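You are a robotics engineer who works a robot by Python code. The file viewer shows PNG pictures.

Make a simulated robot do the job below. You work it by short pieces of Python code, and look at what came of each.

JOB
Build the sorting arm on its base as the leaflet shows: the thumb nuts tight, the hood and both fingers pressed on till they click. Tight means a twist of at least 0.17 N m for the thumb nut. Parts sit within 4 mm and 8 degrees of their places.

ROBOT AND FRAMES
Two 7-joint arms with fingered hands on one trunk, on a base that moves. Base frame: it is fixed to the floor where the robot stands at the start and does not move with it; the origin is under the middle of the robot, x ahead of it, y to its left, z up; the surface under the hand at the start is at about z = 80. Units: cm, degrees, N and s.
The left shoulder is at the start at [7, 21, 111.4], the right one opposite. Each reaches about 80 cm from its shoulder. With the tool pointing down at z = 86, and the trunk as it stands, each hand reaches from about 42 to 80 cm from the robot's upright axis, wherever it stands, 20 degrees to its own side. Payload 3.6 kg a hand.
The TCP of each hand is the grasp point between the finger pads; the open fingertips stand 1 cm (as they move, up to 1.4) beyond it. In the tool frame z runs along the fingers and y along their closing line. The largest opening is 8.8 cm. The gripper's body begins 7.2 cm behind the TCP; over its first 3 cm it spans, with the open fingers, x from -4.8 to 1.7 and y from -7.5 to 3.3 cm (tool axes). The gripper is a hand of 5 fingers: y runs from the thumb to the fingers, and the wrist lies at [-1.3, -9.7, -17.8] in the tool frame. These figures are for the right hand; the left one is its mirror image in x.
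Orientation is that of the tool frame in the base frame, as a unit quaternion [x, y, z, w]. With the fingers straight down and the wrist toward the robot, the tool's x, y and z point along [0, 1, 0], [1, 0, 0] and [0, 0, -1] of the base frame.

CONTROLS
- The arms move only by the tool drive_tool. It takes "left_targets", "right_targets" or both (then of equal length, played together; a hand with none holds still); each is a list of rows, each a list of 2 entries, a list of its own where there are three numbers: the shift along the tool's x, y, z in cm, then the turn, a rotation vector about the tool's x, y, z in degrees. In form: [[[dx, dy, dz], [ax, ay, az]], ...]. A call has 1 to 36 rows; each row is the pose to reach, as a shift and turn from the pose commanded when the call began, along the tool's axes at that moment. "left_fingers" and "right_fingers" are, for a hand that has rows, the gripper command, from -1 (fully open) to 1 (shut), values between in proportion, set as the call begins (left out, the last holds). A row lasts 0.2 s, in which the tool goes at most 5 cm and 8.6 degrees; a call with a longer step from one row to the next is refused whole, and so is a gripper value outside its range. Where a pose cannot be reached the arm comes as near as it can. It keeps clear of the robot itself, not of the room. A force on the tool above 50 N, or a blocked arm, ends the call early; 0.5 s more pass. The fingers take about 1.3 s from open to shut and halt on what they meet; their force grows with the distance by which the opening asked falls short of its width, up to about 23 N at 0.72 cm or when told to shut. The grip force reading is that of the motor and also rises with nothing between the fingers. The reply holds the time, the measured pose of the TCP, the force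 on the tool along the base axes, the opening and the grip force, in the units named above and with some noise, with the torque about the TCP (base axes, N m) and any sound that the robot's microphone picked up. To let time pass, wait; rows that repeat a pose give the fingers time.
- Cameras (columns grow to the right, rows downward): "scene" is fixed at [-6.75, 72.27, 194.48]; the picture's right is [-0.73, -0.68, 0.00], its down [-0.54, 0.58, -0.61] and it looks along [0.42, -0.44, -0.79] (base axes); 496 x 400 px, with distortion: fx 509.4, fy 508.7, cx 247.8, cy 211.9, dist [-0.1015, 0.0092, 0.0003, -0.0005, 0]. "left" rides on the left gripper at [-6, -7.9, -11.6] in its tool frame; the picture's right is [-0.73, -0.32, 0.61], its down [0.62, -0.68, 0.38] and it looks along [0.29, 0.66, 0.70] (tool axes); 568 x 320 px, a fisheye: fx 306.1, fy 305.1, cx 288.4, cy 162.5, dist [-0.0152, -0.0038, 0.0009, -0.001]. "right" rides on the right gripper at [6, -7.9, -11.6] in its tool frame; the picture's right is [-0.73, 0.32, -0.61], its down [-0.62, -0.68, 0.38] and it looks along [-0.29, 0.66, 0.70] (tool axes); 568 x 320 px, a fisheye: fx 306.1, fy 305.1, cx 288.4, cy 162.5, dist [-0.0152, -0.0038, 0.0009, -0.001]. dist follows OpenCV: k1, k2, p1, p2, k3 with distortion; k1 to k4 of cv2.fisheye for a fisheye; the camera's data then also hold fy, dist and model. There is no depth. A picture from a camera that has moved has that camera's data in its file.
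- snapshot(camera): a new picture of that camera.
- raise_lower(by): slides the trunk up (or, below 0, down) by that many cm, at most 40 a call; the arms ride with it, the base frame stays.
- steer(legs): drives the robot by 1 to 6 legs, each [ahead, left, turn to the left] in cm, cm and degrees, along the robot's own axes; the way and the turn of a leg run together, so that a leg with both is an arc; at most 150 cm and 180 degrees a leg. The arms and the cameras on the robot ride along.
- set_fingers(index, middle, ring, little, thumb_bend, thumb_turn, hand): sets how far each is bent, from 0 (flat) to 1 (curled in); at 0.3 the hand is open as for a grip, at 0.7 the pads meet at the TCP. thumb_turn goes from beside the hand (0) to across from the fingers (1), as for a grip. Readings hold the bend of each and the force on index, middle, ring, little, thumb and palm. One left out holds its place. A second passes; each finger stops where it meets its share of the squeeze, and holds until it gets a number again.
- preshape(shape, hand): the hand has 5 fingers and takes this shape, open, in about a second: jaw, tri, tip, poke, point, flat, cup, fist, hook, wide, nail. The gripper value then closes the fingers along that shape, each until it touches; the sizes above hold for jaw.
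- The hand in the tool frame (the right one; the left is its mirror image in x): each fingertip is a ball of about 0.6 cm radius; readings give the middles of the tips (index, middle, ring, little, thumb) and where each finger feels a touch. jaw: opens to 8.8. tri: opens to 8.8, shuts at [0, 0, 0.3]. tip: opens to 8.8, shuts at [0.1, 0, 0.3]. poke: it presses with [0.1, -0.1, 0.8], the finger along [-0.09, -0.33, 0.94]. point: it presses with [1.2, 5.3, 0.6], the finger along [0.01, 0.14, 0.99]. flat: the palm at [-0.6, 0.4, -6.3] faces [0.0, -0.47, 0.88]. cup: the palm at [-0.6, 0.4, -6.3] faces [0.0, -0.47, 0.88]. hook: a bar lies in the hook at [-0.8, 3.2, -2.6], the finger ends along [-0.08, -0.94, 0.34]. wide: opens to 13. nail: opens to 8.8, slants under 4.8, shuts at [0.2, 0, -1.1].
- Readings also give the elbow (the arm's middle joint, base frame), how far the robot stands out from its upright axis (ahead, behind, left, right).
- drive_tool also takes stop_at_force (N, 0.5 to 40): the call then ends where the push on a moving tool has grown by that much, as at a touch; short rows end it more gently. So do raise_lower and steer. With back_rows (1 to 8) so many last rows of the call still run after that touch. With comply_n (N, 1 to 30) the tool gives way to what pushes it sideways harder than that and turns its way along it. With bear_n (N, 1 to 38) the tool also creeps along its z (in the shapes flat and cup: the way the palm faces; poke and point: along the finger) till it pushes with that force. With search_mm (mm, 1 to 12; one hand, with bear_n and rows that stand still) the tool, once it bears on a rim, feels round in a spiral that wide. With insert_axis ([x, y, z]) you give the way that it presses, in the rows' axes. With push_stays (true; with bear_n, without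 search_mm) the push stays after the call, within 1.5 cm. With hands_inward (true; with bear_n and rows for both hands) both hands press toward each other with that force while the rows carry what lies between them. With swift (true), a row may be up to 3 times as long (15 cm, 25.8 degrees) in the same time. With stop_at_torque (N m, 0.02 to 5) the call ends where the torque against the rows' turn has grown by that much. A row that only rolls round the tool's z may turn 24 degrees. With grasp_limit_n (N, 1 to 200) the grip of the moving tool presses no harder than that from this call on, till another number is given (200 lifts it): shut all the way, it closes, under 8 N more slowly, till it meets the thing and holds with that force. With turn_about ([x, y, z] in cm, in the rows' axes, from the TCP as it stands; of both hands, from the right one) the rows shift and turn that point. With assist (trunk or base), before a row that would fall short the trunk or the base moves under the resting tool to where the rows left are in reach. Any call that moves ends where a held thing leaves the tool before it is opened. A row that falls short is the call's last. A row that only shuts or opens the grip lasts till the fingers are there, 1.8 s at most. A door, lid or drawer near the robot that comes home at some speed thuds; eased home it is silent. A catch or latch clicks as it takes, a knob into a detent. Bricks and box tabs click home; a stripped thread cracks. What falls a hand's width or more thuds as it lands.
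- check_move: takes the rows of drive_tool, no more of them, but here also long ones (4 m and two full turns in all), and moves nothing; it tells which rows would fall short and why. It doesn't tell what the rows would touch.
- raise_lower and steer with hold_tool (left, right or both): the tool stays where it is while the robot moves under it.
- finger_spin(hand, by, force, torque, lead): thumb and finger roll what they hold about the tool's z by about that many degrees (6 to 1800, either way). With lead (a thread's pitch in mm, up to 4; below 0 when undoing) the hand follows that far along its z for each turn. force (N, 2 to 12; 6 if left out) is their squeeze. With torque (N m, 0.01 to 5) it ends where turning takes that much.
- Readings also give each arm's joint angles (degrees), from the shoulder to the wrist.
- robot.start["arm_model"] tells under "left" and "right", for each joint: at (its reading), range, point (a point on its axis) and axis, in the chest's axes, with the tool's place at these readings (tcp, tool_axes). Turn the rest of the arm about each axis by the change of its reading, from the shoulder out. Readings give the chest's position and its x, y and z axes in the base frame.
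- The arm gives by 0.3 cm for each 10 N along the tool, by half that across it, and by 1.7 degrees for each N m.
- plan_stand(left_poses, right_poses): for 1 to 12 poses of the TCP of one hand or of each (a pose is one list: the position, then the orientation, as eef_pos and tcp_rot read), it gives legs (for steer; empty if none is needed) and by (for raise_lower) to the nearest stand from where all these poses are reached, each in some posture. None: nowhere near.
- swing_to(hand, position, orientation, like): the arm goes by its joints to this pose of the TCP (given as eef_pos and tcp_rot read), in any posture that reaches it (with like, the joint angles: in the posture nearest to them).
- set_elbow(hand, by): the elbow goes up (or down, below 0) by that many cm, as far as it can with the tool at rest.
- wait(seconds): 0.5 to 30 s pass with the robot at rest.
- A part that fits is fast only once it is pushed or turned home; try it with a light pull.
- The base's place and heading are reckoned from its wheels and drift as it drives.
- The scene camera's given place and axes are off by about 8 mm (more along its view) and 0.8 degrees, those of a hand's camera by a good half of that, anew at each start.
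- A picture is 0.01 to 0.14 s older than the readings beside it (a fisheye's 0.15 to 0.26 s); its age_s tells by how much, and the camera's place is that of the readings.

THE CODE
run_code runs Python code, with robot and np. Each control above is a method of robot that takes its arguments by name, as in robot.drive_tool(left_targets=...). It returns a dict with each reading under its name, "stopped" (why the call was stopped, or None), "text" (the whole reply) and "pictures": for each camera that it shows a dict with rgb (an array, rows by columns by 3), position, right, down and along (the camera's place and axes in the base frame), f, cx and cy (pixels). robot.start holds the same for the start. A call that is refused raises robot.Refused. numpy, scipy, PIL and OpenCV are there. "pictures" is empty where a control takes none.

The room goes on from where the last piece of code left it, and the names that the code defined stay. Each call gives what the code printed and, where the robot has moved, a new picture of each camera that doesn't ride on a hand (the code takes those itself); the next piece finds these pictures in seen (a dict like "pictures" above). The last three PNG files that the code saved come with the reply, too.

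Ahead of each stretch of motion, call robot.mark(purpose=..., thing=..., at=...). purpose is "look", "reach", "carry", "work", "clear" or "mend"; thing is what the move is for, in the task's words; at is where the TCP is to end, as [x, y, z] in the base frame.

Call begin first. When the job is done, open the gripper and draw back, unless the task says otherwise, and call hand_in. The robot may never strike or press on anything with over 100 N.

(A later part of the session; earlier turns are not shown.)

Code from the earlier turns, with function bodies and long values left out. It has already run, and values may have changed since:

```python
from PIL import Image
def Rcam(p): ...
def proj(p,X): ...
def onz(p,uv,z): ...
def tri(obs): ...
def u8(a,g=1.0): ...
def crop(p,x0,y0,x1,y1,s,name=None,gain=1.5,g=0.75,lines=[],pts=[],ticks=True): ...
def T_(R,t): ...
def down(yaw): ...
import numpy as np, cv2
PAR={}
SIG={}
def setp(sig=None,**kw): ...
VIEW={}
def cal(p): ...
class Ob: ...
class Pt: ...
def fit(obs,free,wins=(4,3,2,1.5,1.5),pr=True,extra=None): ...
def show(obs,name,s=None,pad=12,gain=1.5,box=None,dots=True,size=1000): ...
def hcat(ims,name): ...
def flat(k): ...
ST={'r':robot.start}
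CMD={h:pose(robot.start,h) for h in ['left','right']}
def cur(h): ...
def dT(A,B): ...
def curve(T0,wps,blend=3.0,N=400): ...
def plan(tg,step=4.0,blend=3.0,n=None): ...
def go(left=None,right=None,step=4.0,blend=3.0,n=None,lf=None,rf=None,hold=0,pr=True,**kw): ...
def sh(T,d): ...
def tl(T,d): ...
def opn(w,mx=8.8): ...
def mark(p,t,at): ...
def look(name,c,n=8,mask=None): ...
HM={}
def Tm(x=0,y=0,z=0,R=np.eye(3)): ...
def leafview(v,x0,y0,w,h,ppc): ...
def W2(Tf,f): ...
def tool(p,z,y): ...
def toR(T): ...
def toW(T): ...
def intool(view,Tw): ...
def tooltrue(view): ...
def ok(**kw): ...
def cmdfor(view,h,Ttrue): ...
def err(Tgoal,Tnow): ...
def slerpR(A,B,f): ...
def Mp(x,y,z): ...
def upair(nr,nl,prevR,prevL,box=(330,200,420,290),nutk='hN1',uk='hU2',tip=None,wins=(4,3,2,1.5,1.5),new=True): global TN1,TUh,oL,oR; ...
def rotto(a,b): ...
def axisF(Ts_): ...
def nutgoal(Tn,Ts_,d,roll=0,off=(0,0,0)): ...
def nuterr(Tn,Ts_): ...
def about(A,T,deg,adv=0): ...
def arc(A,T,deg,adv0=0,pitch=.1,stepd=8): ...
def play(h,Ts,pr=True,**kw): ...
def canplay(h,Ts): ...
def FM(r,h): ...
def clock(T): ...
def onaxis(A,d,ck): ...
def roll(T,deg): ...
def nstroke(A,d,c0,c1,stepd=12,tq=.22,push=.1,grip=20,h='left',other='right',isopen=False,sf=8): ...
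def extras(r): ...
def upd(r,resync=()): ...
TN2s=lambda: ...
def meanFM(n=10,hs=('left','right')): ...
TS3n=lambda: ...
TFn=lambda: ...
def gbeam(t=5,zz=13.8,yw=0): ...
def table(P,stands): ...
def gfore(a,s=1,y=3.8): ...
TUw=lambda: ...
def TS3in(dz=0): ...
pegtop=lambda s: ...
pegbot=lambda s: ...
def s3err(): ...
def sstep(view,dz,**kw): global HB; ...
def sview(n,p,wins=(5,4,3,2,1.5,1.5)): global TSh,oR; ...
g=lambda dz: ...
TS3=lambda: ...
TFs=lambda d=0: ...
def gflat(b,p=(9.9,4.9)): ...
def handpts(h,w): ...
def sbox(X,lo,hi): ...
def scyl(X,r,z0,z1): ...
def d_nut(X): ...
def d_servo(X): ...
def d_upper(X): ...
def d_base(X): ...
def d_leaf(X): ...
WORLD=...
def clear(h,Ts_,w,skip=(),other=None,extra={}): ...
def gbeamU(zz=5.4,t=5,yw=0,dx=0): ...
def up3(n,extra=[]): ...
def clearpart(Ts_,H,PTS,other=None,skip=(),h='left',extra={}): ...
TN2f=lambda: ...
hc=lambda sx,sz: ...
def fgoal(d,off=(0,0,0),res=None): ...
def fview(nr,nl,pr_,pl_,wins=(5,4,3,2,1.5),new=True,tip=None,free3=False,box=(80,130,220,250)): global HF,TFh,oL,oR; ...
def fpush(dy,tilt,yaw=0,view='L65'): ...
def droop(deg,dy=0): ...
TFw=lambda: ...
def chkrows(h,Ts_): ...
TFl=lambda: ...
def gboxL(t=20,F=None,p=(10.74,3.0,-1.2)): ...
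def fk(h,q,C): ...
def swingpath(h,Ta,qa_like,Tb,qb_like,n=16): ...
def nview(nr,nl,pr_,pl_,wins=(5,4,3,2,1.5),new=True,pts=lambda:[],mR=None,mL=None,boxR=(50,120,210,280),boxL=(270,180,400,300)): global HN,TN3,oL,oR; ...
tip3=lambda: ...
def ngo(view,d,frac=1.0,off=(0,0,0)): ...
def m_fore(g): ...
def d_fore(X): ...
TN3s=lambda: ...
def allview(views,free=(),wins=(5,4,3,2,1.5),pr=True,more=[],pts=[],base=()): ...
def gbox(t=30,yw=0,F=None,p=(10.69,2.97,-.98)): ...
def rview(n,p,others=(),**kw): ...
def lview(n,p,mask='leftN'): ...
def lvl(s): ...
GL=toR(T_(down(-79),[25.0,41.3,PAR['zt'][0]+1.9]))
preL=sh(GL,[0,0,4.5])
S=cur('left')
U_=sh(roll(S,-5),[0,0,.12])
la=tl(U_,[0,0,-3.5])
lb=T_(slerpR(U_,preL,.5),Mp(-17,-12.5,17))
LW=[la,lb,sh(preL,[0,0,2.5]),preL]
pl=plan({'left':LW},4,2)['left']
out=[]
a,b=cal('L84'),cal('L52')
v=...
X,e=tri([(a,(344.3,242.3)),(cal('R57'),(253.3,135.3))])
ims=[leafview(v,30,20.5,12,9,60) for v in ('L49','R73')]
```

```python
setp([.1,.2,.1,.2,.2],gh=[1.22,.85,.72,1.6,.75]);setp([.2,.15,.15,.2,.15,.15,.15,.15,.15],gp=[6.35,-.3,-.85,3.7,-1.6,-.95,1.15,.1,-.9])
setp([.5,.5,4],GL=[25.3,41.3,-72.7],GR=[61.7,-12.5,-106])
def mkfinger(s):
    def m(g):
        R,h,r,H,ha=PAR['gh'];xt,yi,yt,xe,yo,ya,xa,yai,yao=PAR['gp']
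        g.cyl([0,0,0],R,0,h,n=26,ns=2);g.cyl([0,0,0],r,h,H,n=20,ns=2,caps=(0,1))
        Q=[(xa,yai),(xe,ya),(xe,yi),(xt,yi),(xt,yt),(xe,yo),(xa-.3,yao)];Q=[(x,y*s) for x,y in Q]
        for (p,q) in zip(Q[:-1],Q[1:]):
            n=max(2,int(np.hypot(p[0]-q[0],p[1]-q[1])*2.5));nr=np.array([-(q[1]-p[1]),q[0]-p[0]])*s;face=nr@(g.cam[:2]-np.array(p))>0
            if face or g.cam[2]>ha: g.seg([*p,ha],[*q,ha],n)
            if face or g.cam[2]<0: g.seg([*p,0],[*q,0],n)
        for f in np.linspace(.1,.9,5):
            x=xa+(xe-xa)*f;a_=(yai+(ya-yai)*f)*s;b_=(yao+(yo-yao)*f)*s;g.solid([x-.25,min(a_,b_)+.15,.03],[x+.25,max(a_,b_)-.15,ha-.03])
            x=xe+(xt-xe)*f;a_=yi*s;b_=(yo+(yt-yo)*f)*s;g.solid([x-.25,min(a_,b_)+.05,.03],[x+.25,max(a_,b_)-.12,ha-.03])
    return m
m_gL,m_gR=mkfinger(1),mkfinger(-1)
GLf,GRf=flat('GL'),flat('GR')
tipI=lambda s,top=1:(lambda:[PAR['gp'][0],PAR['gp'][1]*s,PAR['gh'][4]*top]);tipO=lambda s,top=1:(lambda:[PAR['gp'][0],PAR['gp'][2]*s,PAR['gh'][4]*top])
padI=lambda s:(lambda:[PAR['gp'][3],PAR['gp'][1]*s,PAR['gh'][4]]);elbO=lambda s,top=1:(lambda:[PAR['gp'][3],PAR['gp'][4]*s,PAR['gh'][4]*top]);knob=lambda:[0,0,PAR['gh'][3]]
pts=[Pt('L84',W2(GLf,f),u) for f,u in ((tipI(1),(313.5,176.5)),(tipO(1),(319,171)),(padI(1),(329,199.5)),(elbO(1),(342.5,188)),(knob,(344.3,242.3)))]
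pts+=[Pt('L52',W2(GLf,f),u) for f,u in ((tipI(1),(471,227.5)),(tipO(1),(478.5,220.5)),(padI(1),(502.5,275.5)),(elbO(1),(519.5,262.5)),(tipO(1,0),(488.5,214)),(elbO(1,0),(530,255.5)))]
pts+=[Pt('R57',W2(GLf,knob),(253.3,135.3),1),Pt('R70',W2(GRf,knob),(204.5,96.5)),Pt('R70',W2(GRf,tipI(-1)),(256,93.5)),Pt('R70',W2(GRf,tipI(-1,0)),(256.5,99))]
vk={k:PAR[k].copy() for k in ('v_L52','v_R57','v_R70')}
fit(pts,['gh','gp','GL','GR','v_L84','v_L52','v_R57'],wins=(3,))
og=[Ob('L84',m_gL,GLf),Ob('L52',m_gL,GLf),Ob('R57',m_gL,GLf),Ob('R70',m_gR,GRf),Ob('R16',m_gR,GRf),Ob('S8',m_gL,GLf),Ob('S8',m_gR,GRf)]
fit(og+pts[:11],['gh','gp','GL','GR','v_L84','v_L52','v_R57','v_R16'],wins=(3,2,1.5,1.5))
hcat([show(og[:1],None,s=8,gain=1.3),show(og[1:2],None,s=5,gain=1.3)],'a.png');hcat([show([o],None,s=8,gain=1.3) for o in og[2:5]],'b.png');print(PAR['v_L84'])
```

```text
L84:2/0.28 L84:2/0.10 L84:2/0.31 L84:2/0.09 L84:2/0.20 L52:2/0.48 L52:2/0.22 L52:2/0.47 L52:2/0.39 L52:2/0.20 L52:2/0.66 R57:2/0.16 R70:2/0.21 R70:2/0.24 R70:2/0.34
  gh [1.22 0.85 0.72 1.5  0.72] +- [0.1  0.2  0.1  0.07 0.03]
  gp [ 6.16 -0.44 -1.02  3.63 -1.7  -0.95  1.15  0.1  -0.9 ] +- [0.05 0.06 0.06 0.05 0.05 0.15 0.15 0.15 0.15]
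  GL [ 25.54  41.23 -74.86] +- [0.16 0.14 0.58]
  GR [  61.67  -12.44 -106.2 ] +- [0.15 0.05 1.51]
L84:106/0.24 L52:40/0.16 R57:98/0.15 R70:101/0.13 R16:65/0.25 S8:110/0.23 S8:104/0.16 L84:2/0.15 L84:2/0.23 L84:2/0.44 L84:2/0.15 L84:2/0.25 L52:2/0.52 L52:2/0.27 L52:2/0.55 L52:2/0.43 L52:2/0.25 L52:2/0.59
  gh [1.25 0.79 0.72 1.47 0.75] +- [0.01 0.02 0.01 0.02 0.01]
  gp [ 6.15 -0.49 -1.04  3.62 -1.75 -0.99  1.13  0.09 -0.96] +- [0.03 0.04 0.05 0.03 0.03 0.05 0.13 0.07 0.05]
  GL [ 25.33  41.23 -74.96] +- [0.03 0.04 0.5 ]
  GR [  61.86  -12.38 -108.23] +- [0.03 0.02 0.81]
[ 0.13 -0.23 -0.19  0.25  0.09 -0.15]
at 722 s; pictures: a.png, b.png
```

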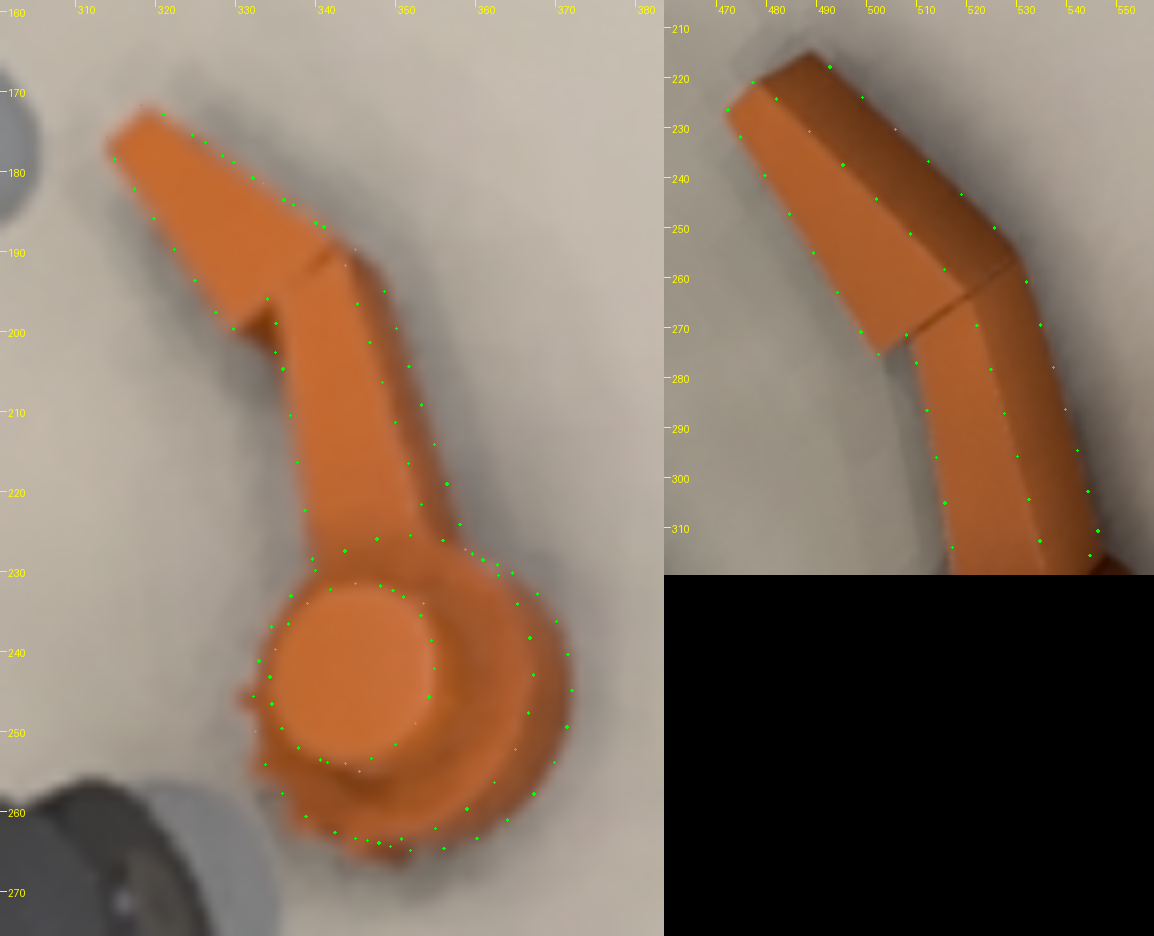

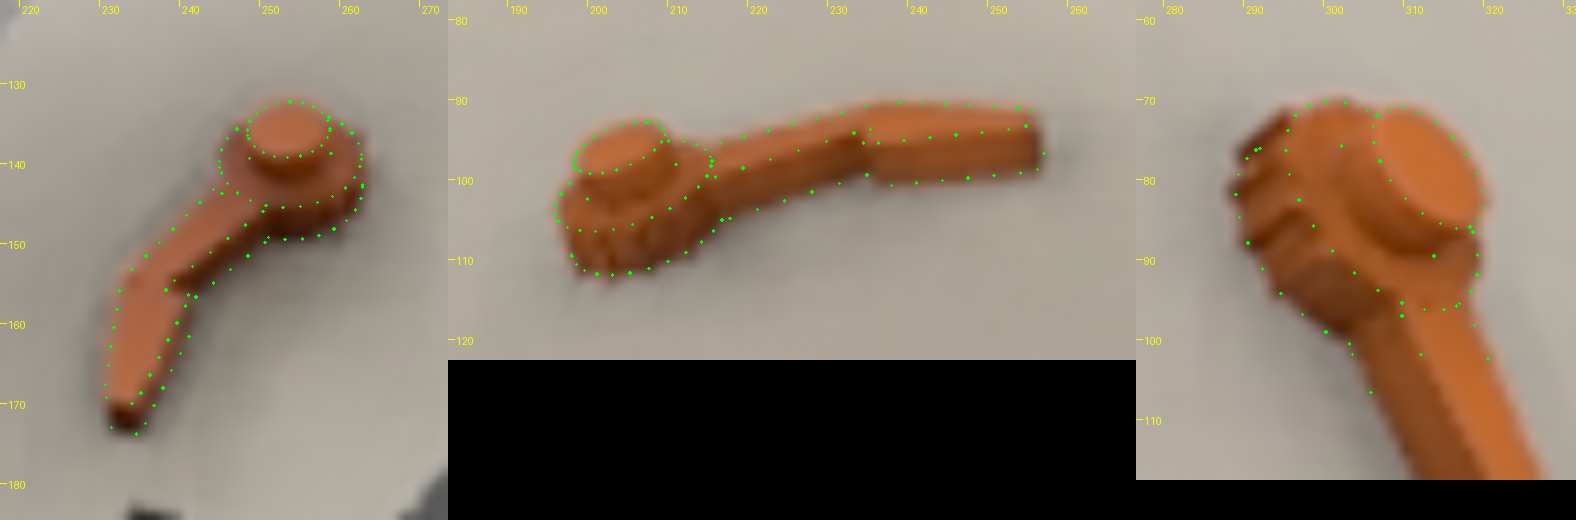

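```python
import inspect
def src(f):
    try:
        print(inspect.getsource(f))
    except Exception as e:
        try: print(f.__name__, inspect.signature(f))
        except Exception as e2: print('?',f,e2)
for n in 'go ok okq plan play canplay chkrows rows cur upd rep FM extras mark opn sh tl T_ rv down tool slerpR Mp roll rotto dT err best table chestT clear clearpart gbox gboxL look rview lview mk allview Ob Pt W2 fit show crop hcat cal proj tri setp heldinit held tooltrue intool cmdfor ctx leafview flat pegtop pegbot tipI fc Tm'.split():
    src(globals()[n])
print(CMD['left'].round(2)); print(CMD['right'].round(2))
print(GLf().round(2)); print(GRf().round(2))
```

```text
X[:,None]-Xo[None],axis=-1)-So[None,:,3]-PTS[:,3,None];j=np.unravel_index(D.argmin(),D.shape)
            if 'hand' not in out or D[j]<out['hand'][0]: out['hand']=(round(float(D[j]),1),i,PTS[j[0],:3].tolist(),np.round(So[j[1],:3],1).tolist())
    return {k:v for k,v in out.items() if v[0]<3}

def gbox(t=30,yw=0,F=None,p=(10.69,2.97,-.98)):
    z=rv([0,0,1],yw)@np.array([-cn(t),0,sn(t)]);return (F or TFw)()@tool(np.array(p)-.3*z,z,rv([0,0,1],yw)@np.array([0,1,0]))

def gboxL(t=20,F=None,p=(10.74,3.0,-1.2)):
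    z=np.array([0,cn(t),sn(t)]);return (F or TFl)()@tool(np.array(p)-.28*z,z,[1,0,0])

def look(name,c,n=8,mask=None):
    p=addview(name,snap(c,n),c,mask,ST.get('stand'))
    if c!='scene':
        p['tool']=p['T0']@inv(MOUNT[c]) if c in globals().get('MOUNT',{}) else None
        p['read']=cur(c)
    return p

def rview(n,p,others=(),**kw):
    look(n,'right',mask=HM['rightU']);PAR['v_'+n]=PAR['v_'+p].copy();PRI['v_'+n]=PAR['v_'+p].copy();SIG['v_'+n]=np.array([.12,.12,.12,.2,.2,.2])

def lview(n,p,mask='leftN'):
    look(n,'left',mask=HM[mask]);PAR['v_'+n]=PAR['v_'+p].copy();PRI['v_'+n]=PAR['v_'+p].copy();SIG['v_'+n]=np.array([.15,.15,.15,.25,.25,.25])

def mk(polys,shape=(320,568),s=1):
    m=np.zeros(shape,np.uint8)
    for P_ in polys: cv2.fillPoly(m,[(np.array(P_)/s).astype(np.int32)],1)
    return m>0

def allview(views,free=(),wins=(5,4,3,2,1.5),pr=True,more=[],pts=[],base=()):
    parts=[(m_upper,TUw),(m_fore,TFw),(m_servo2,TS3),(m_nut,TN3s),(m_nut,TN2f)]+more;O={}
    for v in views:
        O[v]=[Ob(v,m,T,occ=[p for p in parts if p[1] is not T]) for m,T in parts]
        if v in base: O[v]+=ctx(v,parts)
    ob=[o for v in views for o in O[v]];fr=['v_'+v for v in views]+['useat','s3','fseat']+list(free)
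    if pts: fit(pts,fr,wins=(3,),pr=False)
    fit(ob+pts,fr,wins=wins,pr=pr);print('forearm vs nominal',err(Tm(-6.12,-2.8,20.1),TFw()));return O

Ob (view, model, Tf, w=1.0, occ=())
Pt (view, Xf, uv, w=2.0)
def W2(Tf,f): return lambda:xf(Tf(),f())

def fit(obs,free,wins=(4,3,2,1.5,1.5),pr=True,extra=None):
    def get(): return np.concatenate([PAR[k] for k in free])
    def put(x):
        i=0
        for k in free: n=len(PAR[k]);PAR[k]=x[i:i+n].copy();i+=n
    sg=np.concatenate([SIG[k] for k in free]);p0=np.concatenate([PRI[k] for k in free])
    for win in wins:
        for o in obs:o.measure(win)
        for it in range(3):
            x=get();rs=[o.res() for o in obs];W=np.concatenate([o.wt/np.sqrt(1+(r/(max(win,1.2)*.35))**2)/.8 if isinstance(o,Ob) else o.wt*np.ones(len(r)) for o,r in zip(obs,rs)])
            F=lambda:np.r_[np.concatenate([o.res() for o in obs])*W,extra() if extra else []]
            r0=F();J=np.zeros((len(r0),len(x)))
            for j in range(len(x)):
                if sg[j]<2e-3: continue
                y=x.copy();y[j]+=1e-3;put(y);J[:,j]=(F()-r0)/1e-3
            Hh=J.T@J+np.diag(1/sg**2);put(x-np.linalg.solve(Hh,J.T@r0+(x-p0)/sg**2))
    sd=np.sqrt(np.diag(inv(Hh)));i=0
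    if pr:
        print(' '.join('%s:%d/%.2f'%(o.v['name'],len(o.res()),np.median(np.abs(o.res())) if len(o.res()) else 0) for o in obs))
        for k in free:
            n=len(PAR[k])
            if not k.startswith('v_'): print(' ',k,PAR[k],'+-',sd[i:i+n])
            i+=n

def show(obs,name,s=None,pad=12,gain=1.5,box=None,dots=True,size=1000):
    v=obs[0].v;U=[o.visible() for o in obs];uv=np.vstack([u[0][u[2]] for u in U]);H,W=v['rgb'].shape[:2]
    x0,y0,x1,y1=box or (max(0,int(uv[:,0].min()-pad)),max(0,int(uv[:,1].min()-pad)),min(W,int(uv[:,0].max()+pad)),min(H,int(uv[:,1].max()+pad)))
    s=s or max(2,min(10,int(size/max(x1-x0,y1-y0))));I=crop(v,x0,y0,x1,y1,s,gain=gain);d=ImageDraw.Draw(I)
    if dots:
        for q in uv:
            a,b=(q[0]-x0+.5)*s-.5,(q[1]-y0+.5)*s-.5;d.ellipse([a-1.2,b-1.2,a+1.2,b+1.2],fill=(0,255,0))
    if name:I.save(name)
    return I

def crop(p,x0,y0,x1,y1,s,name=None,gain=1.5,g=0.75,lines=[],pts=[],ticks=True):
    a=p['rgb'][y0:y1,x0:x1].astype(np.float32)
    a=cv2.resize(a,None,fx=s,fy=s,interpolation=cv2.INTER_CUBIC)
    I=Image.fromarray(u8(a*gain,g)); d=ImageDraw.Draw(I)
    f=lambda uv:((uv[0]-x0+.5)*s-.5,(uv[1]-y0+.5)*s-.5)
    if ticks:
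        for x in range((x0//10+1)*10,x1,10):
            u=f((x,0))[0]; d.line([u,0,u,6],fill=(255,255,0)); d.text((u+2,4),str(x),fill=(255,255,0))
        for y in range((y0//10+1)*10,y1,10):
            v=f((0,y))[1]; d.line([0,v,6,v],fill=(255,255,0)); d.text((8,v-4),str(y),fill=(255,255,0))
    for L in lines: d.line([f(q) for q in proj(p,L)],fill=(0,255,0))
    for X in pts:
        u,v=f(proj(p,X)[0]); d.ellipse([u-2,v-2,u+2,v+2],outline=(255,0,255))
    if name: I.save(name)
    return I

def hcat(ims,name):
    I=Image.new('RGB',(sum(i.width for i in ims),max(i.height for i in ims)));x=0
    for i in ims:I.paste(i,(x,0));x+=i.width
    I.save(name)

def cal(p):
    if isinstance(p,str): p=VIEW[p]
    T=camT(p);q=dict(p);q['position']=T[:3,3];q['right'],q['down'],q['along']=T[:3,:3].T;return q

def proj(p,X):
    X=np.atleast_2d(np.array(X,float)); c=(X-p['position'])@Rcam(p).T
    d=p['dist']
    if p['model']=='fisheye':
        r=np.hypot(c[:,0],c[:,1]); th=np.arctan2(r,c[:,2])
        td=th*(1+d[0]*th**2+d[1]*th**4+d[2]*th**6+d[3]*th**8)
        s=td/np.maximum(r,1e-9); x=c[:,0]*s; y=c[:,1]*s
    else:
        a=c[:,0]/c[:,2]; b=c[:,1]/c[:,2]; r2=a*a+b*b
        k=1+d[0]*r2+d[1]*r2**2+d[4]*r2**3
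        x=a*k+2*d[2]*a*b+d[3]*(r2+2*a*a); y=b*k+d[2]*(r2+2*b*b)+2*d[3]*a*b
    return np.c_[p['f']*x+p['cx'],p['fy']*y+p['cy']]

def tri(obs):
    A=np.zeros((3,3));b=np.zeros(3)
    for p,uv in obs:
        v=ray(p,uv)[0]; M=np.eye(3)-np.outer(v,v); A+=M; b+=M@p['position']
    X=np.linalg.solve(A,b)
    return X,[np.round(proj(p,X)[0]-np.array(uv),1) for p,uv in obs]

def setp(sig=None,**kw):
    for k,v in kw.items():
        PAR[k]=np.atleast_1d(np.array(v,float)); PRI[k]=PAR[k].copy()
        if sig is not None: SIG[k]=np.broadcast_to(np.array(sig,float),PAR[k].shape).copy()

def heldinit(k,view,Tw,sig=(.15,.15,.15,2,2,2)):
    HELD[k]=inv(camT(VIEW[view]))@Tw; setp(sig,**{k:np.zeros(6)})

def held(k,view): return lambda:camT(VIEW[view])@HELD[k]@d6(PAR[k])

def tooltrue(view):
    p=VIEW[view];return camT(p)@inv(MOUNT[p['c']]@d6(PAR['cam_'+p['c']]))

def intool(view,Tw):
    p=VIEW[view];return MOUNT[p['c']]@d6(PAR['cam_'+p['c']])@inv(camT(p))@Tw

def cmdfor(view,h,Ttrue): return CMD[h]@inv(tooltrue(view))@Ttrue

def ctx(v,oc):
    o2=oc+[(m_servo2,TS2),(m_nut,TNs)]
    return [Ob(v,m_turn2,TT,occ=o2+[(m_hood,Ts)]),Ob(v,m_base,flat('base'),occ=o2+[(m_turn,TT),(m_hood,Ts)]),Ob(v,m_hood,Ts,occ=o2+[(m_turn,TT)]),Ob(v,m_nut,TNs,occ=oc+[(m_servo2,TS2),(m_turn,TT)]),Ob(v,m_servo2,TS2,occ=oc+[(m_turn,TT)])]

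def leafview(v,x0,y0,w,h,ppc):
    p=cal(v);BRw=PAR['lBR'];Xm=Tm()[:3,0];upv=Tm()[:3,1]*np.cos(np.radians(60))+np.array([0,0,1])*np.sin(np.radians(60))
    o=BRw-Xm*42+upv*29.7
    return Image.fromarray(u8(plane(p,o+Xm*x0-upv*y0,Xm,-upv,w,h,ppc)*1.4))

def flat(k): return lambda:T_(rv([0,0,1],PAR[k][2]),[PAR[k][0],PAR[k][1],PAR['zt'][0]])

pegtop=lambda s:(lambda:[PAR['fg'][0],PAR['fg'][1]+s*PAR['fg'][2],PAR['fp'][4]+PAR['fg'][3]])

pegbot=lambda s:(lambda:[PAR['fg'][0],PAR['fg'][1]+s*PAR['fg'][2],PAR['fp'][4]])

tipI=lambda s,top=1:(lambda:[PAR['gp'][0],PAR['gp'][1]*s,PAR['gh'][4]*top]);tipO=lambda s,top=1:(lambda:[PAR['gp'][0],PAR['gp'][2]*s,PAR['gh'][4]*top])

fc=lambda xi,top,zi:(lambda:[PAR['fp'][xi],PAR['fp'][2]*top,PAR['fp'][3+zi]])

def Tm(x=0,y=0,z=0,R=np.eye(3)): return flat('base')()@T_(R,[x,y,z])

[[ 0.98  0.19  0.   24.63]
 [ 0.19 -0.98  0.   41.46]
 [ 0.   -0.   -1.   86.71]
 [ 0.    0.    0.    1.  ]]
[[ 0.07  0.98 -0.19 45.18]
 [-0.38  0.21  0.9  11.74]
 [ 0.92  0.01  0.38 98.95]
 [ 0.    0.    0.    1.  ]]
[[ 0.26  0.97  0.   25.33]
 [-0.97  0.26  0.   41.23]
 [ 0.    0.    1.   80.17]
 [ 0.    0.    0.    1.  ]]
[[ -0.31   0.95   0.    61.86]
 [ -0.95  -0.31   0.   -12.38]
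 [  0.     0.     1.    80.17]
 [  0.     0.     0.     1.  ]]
at 722 s; pictures: none, as the robot has not moved
```

```python
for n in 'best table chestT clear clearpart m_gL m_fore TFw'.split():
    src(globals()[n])
for k in ['gh','gp','fg','fp','GL','GR','fseat','useat','s3']: print(k,PAR[k].round(2))
print([k for k in PAR if k.startswith('g')])
print(TFw().round(3))
```

```text
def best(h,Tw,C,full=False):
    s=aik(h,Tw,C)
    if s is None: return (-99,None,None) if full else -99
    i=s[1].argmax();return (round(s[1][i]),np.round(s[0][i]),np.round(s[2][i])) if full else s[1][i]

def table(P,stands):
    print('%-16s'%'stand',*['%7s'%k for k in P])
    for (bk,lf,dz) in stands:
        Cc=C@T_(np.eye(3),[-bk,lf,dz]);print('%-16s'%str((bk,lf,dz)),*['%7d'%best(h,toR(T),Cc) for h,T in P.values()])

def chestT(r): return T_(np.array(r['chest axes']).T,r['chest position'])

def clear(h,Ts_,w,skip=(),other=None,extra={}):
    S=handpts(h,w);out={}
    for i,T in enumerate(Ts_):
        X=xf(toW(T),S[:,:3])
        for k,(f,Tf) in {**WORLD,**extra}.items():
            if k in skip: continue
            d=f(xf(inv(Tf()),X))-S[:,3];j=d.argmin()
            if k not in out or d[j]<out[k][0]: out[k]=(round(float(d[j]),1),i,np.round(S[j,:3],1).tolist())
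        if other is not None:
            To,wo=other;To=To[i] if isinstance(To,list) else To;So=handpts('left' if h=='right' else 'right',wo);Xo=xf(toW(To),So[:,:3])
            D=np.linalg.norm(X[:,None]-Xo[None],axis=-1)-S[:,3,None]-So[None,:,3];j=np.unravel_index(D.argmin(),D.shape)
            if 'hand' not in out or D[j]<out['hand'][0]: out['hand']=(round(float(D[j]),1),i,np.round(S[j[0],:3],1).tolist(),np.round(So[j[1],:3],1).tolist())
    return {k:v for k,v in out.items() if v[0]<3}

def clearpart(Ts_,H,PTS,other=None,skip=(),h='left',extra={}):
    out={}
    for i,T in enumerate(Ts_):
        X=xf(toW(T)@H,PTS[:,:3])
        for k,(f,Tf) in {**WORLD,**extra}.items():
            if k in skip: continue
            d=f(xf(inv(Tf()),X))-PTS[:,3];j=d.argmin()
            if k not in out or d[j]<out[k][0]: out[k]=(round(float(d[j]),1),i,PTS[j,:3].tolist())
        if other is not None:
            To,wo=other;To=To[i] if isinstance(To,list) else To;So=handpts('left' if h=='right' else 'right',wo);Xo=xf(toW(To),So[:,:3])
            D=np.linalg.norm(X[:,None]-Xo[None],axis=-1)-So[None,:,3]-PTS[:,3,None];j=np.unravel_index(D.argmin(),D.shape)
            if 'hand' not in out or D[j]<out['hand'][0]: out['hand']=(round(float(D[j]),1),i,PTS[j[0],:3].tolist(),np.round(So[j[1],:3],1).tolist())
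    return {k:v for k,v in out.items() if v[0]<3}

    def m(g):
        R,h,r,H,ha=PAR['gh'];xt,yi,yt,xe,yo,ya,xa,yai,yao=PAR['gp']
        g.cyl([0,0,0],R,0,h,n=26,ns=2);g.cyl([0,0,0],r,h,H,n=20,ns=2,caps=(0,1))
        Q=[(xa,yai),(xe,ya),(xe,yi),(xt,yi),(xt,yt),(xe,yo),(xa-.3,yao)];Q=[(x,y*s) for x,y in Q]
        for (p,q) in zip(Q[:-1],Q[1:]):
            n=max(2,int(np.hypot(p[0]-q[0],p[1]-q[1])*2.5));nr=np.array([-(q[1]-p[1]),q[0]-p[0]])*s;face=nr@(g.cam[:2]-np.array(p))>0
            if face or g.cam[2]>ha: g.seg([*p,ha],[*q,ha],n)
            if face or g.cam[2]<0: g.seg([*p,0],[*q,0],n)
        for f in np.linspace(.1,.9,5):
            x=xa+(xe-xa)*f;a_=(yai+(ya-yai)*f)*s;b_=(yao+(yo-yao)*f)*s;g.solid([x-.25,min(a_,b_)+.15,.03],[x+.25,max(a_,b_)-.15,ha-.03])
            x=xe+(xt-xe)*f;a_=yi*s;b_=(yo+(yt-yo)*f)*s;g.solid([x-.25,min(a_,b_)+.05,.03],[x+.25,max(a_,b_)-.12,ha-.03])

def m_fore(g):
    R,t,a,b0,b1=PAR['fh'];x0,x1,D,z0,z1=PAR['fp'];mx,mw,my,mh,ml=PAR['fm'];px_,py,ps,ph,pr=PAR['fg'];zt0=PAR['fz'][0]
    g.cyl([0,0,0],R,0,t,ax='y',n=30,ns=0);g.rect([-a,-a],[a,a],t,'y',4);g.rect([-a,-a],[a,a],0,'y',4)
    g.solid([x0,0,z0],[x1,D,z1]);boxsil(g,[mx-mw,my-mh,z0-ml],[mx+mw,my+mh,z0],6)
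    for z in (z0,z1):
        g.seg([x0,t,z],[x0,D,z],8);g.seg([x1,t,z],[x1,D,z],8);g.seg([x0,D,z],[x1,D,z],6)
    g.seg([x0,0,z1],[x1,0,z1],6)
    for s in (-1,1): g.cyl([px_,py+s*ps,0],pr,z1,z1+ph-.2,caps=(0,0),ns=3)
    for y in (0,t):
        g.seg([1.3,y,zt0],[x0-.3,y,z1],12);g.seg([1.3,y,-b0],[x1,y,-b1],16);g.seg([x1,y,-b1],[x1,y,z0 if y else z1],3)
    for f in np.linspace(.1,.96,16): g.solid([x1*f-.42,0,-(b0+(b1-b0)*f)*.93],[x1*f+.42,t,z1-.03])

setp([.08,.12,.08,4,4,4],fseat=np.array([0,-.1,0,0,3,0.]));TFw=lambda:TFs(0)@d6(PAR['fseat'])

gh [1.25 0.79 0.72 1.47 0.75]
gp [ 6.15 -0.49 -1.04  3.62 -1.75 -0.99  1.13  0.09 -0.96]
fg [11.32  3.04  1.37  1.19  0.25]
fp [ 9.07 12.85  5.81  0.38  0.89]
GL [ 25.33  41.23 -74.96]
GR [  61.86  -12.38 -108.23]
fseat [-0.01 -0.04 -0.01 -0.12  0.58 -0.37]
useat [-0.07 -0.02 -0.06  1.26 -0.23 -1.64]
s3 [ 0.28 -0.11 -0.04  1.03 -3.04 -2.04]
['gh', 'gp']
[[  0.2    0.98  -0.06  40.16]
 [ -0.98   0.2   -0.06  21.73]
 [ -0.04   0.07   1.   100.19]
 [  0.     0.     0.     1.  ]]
at 722 s; pictures: none, as the robot has not moved
```

```python
print([ (k,VIEW[k]['c']) for k in list(VIEW)[-8:]])
v=VIEW['L84']
Image.fromarray(u8(cv2.resize(v['rgb'].astype(np.float32),None,fx=2,fy=2,interpolation=cv2.INTER_CUBIC)*1.4,.75)).save('a.png')
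v=VIEW['R106']
Image.fromarray(u8(cv2.resize(v['rgb'].astype(np.float32),None,fx=2,fy=2,interpolation=cv2.INTER_CUBIC)*1.4,.75)).save('b.png')
import glob,os
print(sorted(glob.glob('*.png'),key=os.path.getmtime)[-30:], os.getcwd())
print(list(WORLD))
```

```text
[('R103', 'right'), ('L82', 'left'), ('R104', 'right'), ('L83', 'left'), ('R105', 'right'), ('L84', 'left'), ('R106', 'right'), ('S11', 'scene')]
['scene.png', 'left.png', 'right.png', 'leaf_s.png', 'leaf_l.png', 'leaf_r.png', 'c.png', 'a.png', 'b.png'] /workdir/runs/start0
['table', 'base', 'leaf', 'nut1', 'servo2', 'nut2', 'upper', 'servo3', 'fore']
at 722 s; pictures: a.png, b.png
```

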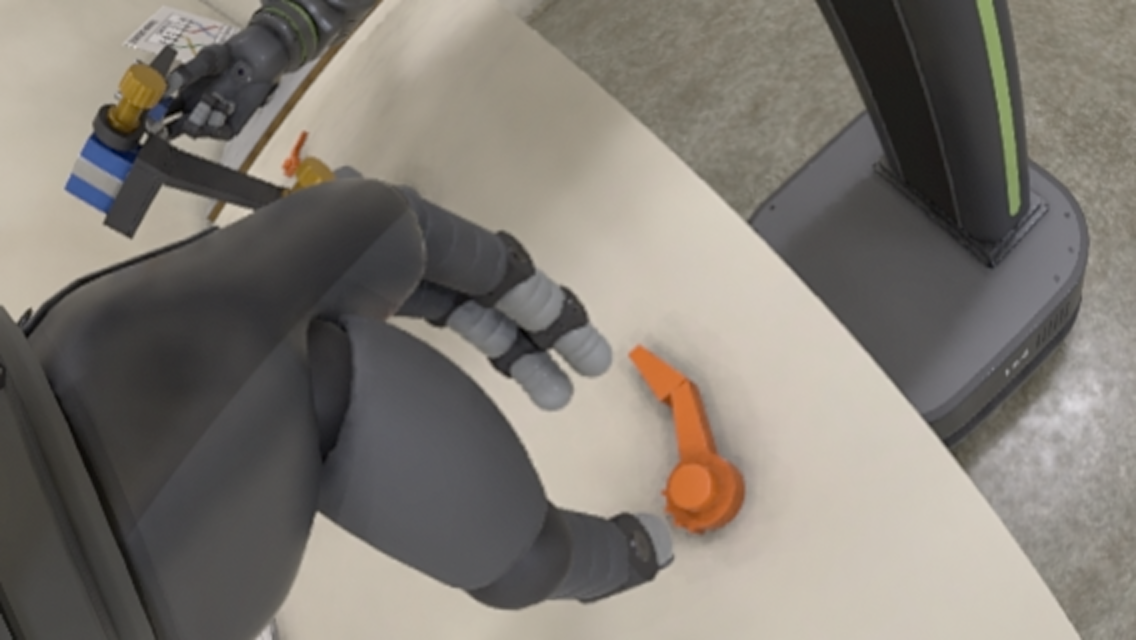

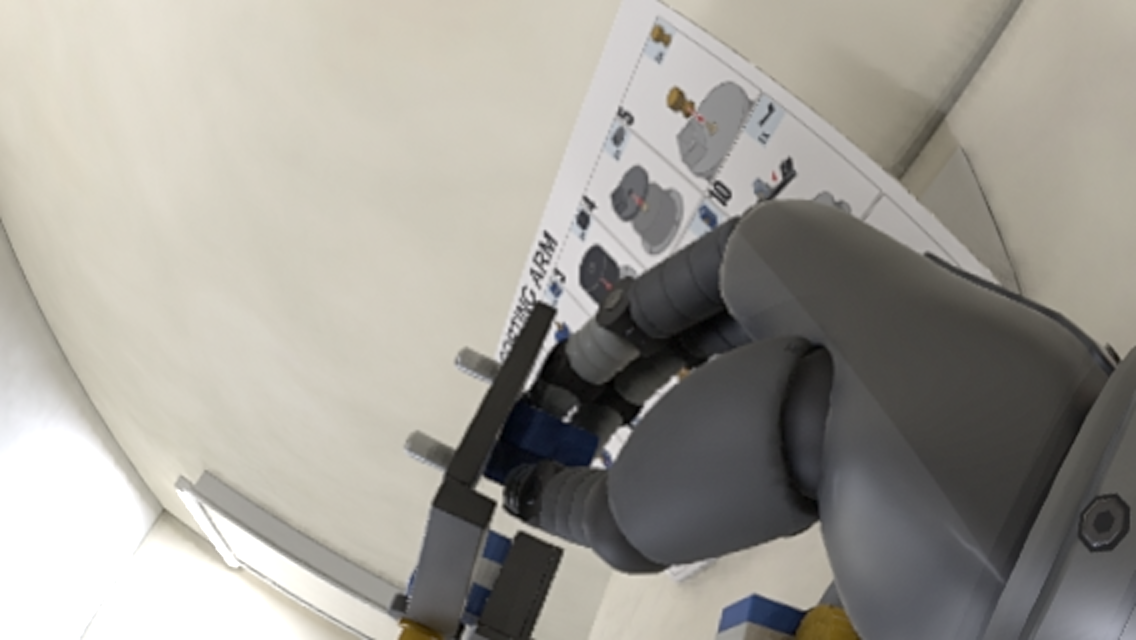

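```python
# which stored views see leaflet's last panel best
BRw=PAR['lBR'];Xm=Tm()[:3,0];upv=Tm()[:3,1]*np.cos(np.radians(60))+np.array([0,0,1])*np.sin(np.radians(60))
P=BRw-Xm*8+upv*5
L=[]
for k,v in VIEW.items():
    try:
        p=cal(k)
    except Exception as e: continue
    c=(P-p['position'])@Rcam(p).T
    if c[2]<=0: continue
    uv=proj(p,P)[0];H,W=v['rgb'].shape[:2]
    if 0<uv[0]<W and 0<uv[1]<H:
        n=np.cross(Xm,upv);d=(p['position']-P);dist=np.linalg.norm(d)
        m=v.get('mask');hid=bool(m[int(uv[1]),int(uv[0])]) if m is not None else None
        L.append((round(p['f']/dist*np.sqrt(abs(n@d)/dist),1),k,hid))
print(sorted(L,reverse=True)[:25])
crop(VIEW['L84'],305,165,385,275,8,'a.png',gain=1.3)
Image.open('leaf_r.png').save('b.png')
```

```text
[(np.float64(11.4), 'L17', False), (np.float64(10.8), 'L19', False), (np.float64(10.8), 'L18', False), (np.float64(10.6), 'L7', False), (np.float64(10.6), 'L6', False), (np.float64(10.5), 'R7', True), (np.float64(10.5), 'R6', True), (np.float64(10.5), 'L28', False), (np.float64(10.4), 'R5', True), (np.float64(10.3), 'L23', False), (np.float64(10.2), 'L5', False), (np.float64(10.2), 'L22', False), (np.float64(10.1), 'R4', True), (np.float64(10.1), 'L21', False), (np.float64(9.9), 'L20', False), (np.float64(9.8), 'L27', True), (np.float64(9.6), 'R20', True), (np.float64(9.6), 'R19', True), (np.float64(9.4), 'R18', True), (np.float64(9.2), 'L26', True), (np.float64(9.1), 'R91', True), (np.float64(9.1), 'R81', True), (np.float64(9.0), 'R98', True), (np.float64(9.0), 'R97', True), (np.float64(9.0), 'R96', True)]
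at 722 s; pictures: a.png, b.png
```

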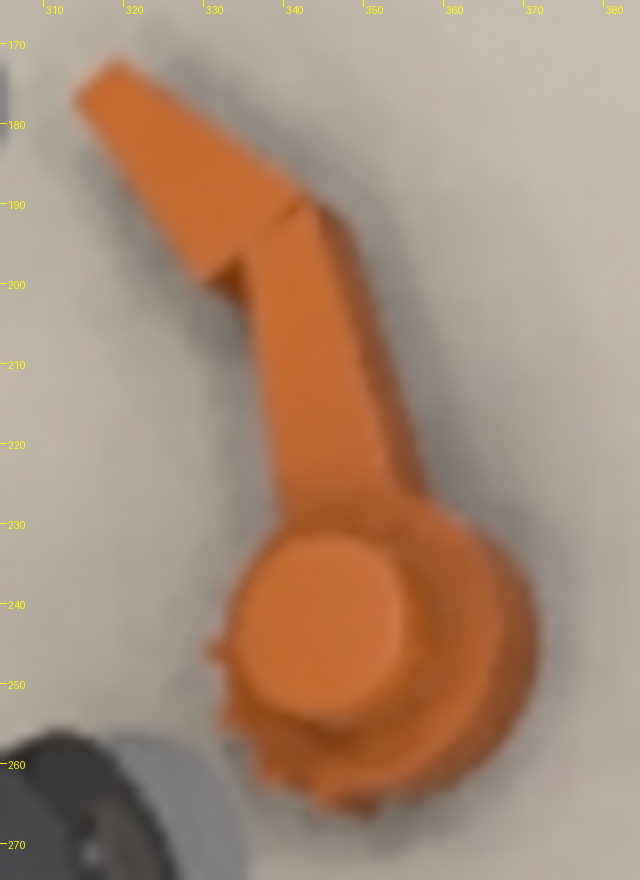

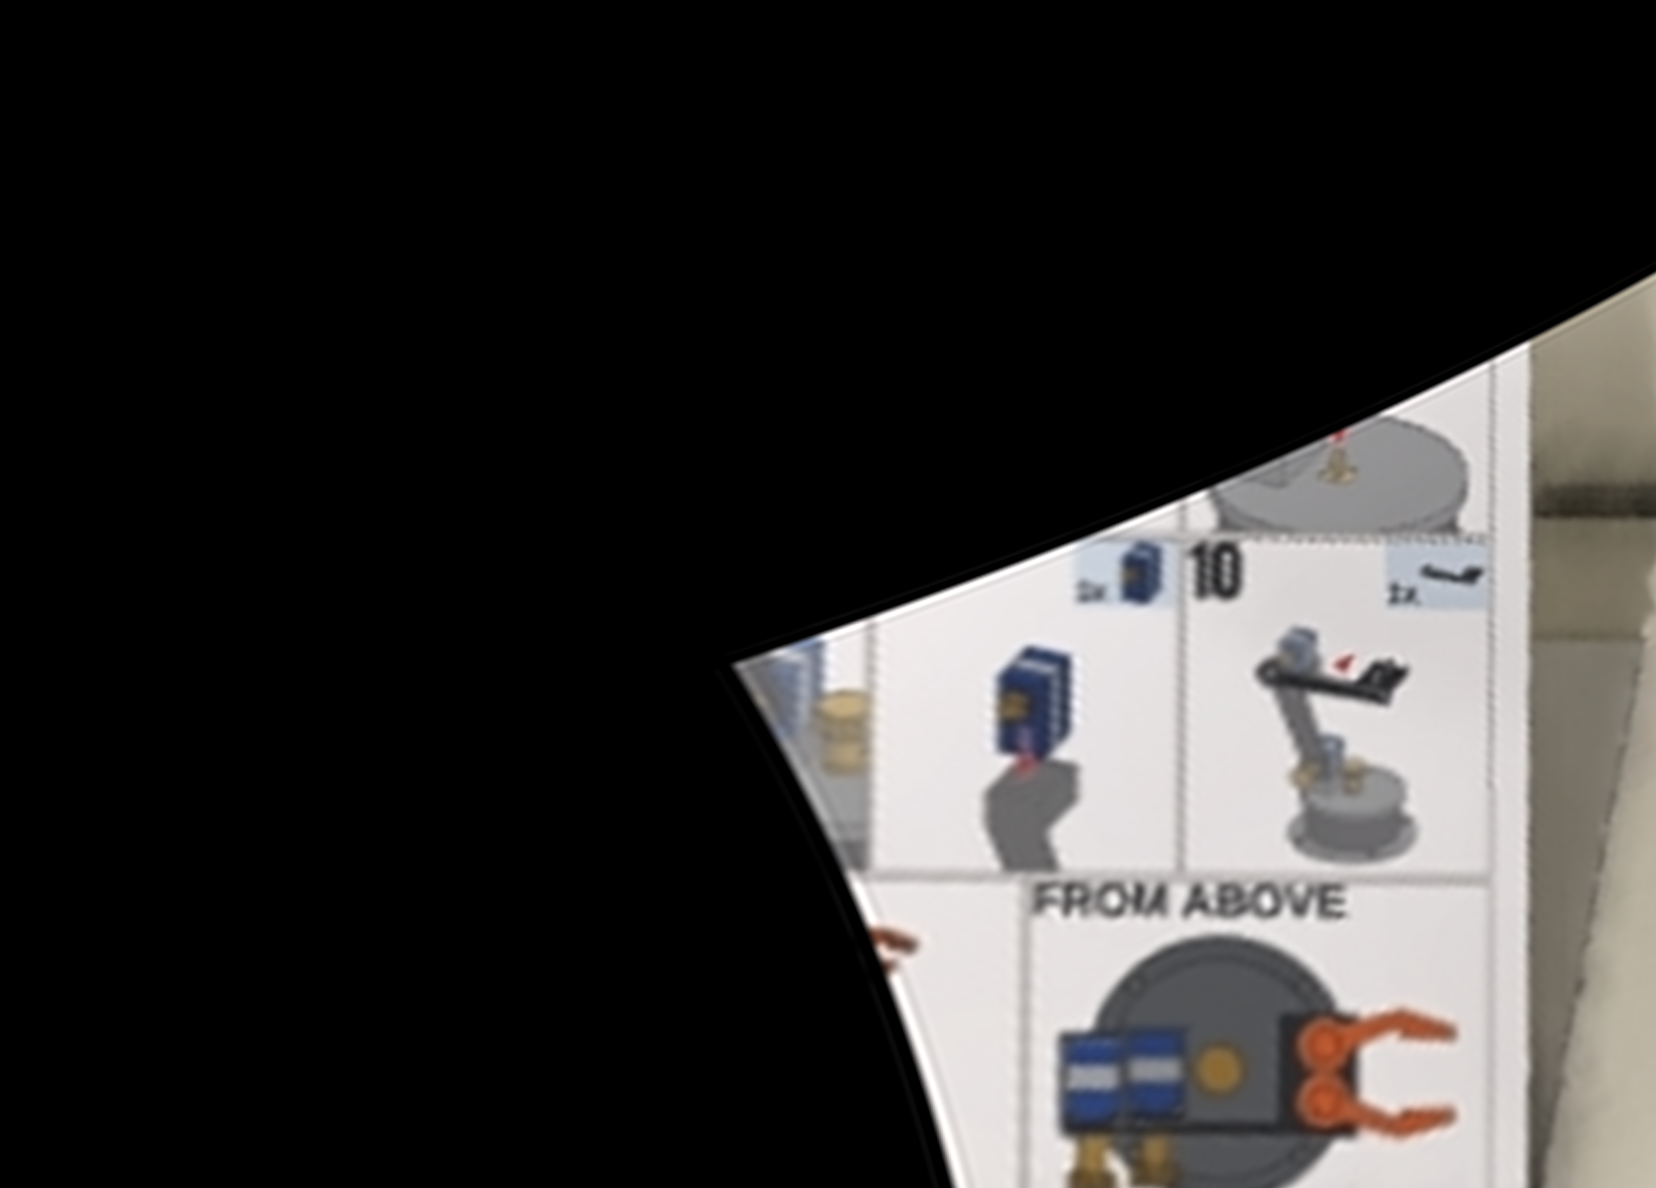

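```python
r=ST['r']
print(r['left_fingertips'],r['left_gripper_width']);print(r['right_fingertips'],r['right_gripper_width'])
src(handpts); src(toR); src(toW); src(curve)
print(tooltrue('L84').round(2)); print(VIEW['L84']['read'].round(2)); print(cur('left').round(2))
print(err(GLf(),tooltrue('L84')))
print(intool('L84',GLf()).round(3))
print(PAR['zt'])
```

```text
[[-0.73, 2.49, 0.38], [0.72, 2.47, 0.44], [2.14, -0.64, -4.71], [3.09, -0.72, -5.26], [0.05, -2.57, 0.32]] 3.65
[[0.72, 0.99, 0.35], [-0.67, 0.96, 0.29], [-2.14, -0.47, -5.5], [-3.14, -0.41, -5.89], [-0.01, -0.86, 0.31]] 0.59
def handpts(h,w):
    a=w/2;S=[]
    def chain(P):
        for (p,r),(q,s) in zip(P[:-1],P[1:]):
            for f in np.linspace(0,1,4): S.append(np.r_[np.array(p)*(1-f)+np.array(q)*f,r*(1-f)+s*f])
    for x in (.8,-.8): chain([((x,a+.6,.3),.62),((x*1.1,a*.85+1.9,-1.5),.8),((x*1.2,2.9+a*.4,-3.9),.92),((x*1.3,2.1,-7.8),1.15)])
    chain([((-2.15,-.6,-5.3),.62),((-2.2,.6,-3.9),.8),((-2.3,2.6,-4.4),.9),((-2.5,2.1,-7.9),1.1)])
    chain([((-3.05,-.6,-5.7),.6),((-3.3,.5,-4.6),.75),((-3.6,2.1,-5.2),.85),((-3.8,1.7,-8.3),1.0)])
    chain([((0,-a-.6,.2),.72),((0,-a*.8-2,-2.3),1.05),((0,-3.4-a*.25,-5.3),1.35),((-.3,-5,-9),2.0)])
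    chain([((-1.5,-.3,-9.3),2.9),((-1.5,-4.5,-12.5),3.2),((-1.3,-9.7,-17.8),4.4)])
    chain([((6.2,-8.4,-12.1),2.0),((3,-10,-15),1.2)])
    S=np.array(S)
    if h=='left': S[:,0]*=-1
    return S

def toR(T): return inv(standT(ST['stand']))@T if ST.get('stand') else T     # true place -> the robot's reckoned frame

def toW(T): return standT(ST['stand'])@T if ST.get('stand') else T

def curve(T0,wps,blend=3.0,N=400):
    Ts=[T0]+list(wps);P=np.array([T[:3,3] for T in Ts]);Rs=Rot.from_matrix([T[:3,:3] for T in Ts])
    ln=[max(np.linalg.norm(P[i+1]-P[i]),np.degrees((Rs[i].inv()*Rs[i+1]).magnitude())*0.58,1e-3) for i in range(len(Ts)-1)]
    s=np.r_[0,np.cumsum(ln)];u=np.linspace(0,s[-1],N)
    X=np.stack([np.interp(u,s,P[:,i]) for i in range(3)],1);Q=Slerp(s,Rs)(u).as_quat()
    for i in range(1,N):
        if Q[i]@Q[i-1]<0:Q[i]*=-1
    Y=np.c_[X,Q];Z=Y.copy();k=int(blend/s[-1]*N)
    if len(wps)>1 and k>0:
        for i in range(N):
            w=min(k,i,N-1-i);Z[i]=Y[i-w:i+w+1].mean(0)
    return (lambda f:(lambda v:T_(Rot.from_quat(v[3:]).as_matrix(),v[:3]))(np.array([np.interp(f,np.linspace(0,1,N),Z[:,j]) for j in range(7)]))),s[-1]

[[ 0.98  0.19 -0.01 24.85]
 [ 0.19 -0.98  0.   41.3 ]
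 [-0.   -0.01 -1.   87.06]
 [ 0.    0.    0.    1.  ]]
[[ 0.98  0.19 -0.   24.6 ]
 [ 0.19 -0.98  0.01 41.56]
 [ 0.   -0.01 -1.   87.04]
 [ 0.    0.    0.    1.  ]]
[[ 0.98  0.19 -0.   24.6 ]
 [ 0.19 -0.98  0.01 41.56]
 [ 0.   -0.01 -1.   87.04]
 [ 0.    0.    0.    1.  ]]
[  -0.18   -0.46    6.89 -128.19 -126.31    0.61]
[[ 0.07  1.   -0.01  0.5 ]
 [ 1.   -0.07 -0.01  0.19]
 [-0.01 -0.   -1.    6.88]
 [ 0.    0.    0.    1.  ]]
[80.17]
at 722 s; pictures: none, as the robot has not moved
```

```python
def ggrip(Tg,hz=1.75,sy=1): return Tg@tool([0,0,hz],[0,0,-1],[sy,0,0])
T1=cmdfor('L84','left',ggrip(GLf(),2.5))
print(dT(CMD['left'],T1))
if ok(left=T1):
    mark('reach','left finger',ggrip(GLf()))
    r=go(left=T1,step=2.0,lf=opn(2.5),hold=1)
    print(r['left_fingertips'])
    lview('L85','L84','leftO')
    Image.fromarray(u8(cv2.resize(VIEW['L85']['rgb'].astype(np.float32),None,fx=2,fy=2,interpolation=cv2.INTER_CUBIC)*1.4,.75)).save('a.png')
    o=Ob('L85',m_gL,GLf);show([o],'b.png',pad=30)
```

```text
[ 0.49  0.18  4.38 -0.3   0.25 -4.26]
left pos [25.16 41.68 82.57] z [ 0.    0.01 -1.  ] yaw -74.5 F [-0.1, 1.3, -1.0] M [0.02, 0.0, -0.01] w 2.53 gf 0.1 q [-15, 58, -28, 86, 100, -50, -105] dcmd [ 0.09 -0.28 -0.25  0.66  0.03 -0.14]
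[[-0.73, 1.79, 0.39], [0.76, 1.9, 0.33], [2.09, -0.56, -4.61], [3.09, -0.72, -5.26], [-0.01, -1.97, 0.19]]
at 724 s; pictures: scene, a.png, b.png
```

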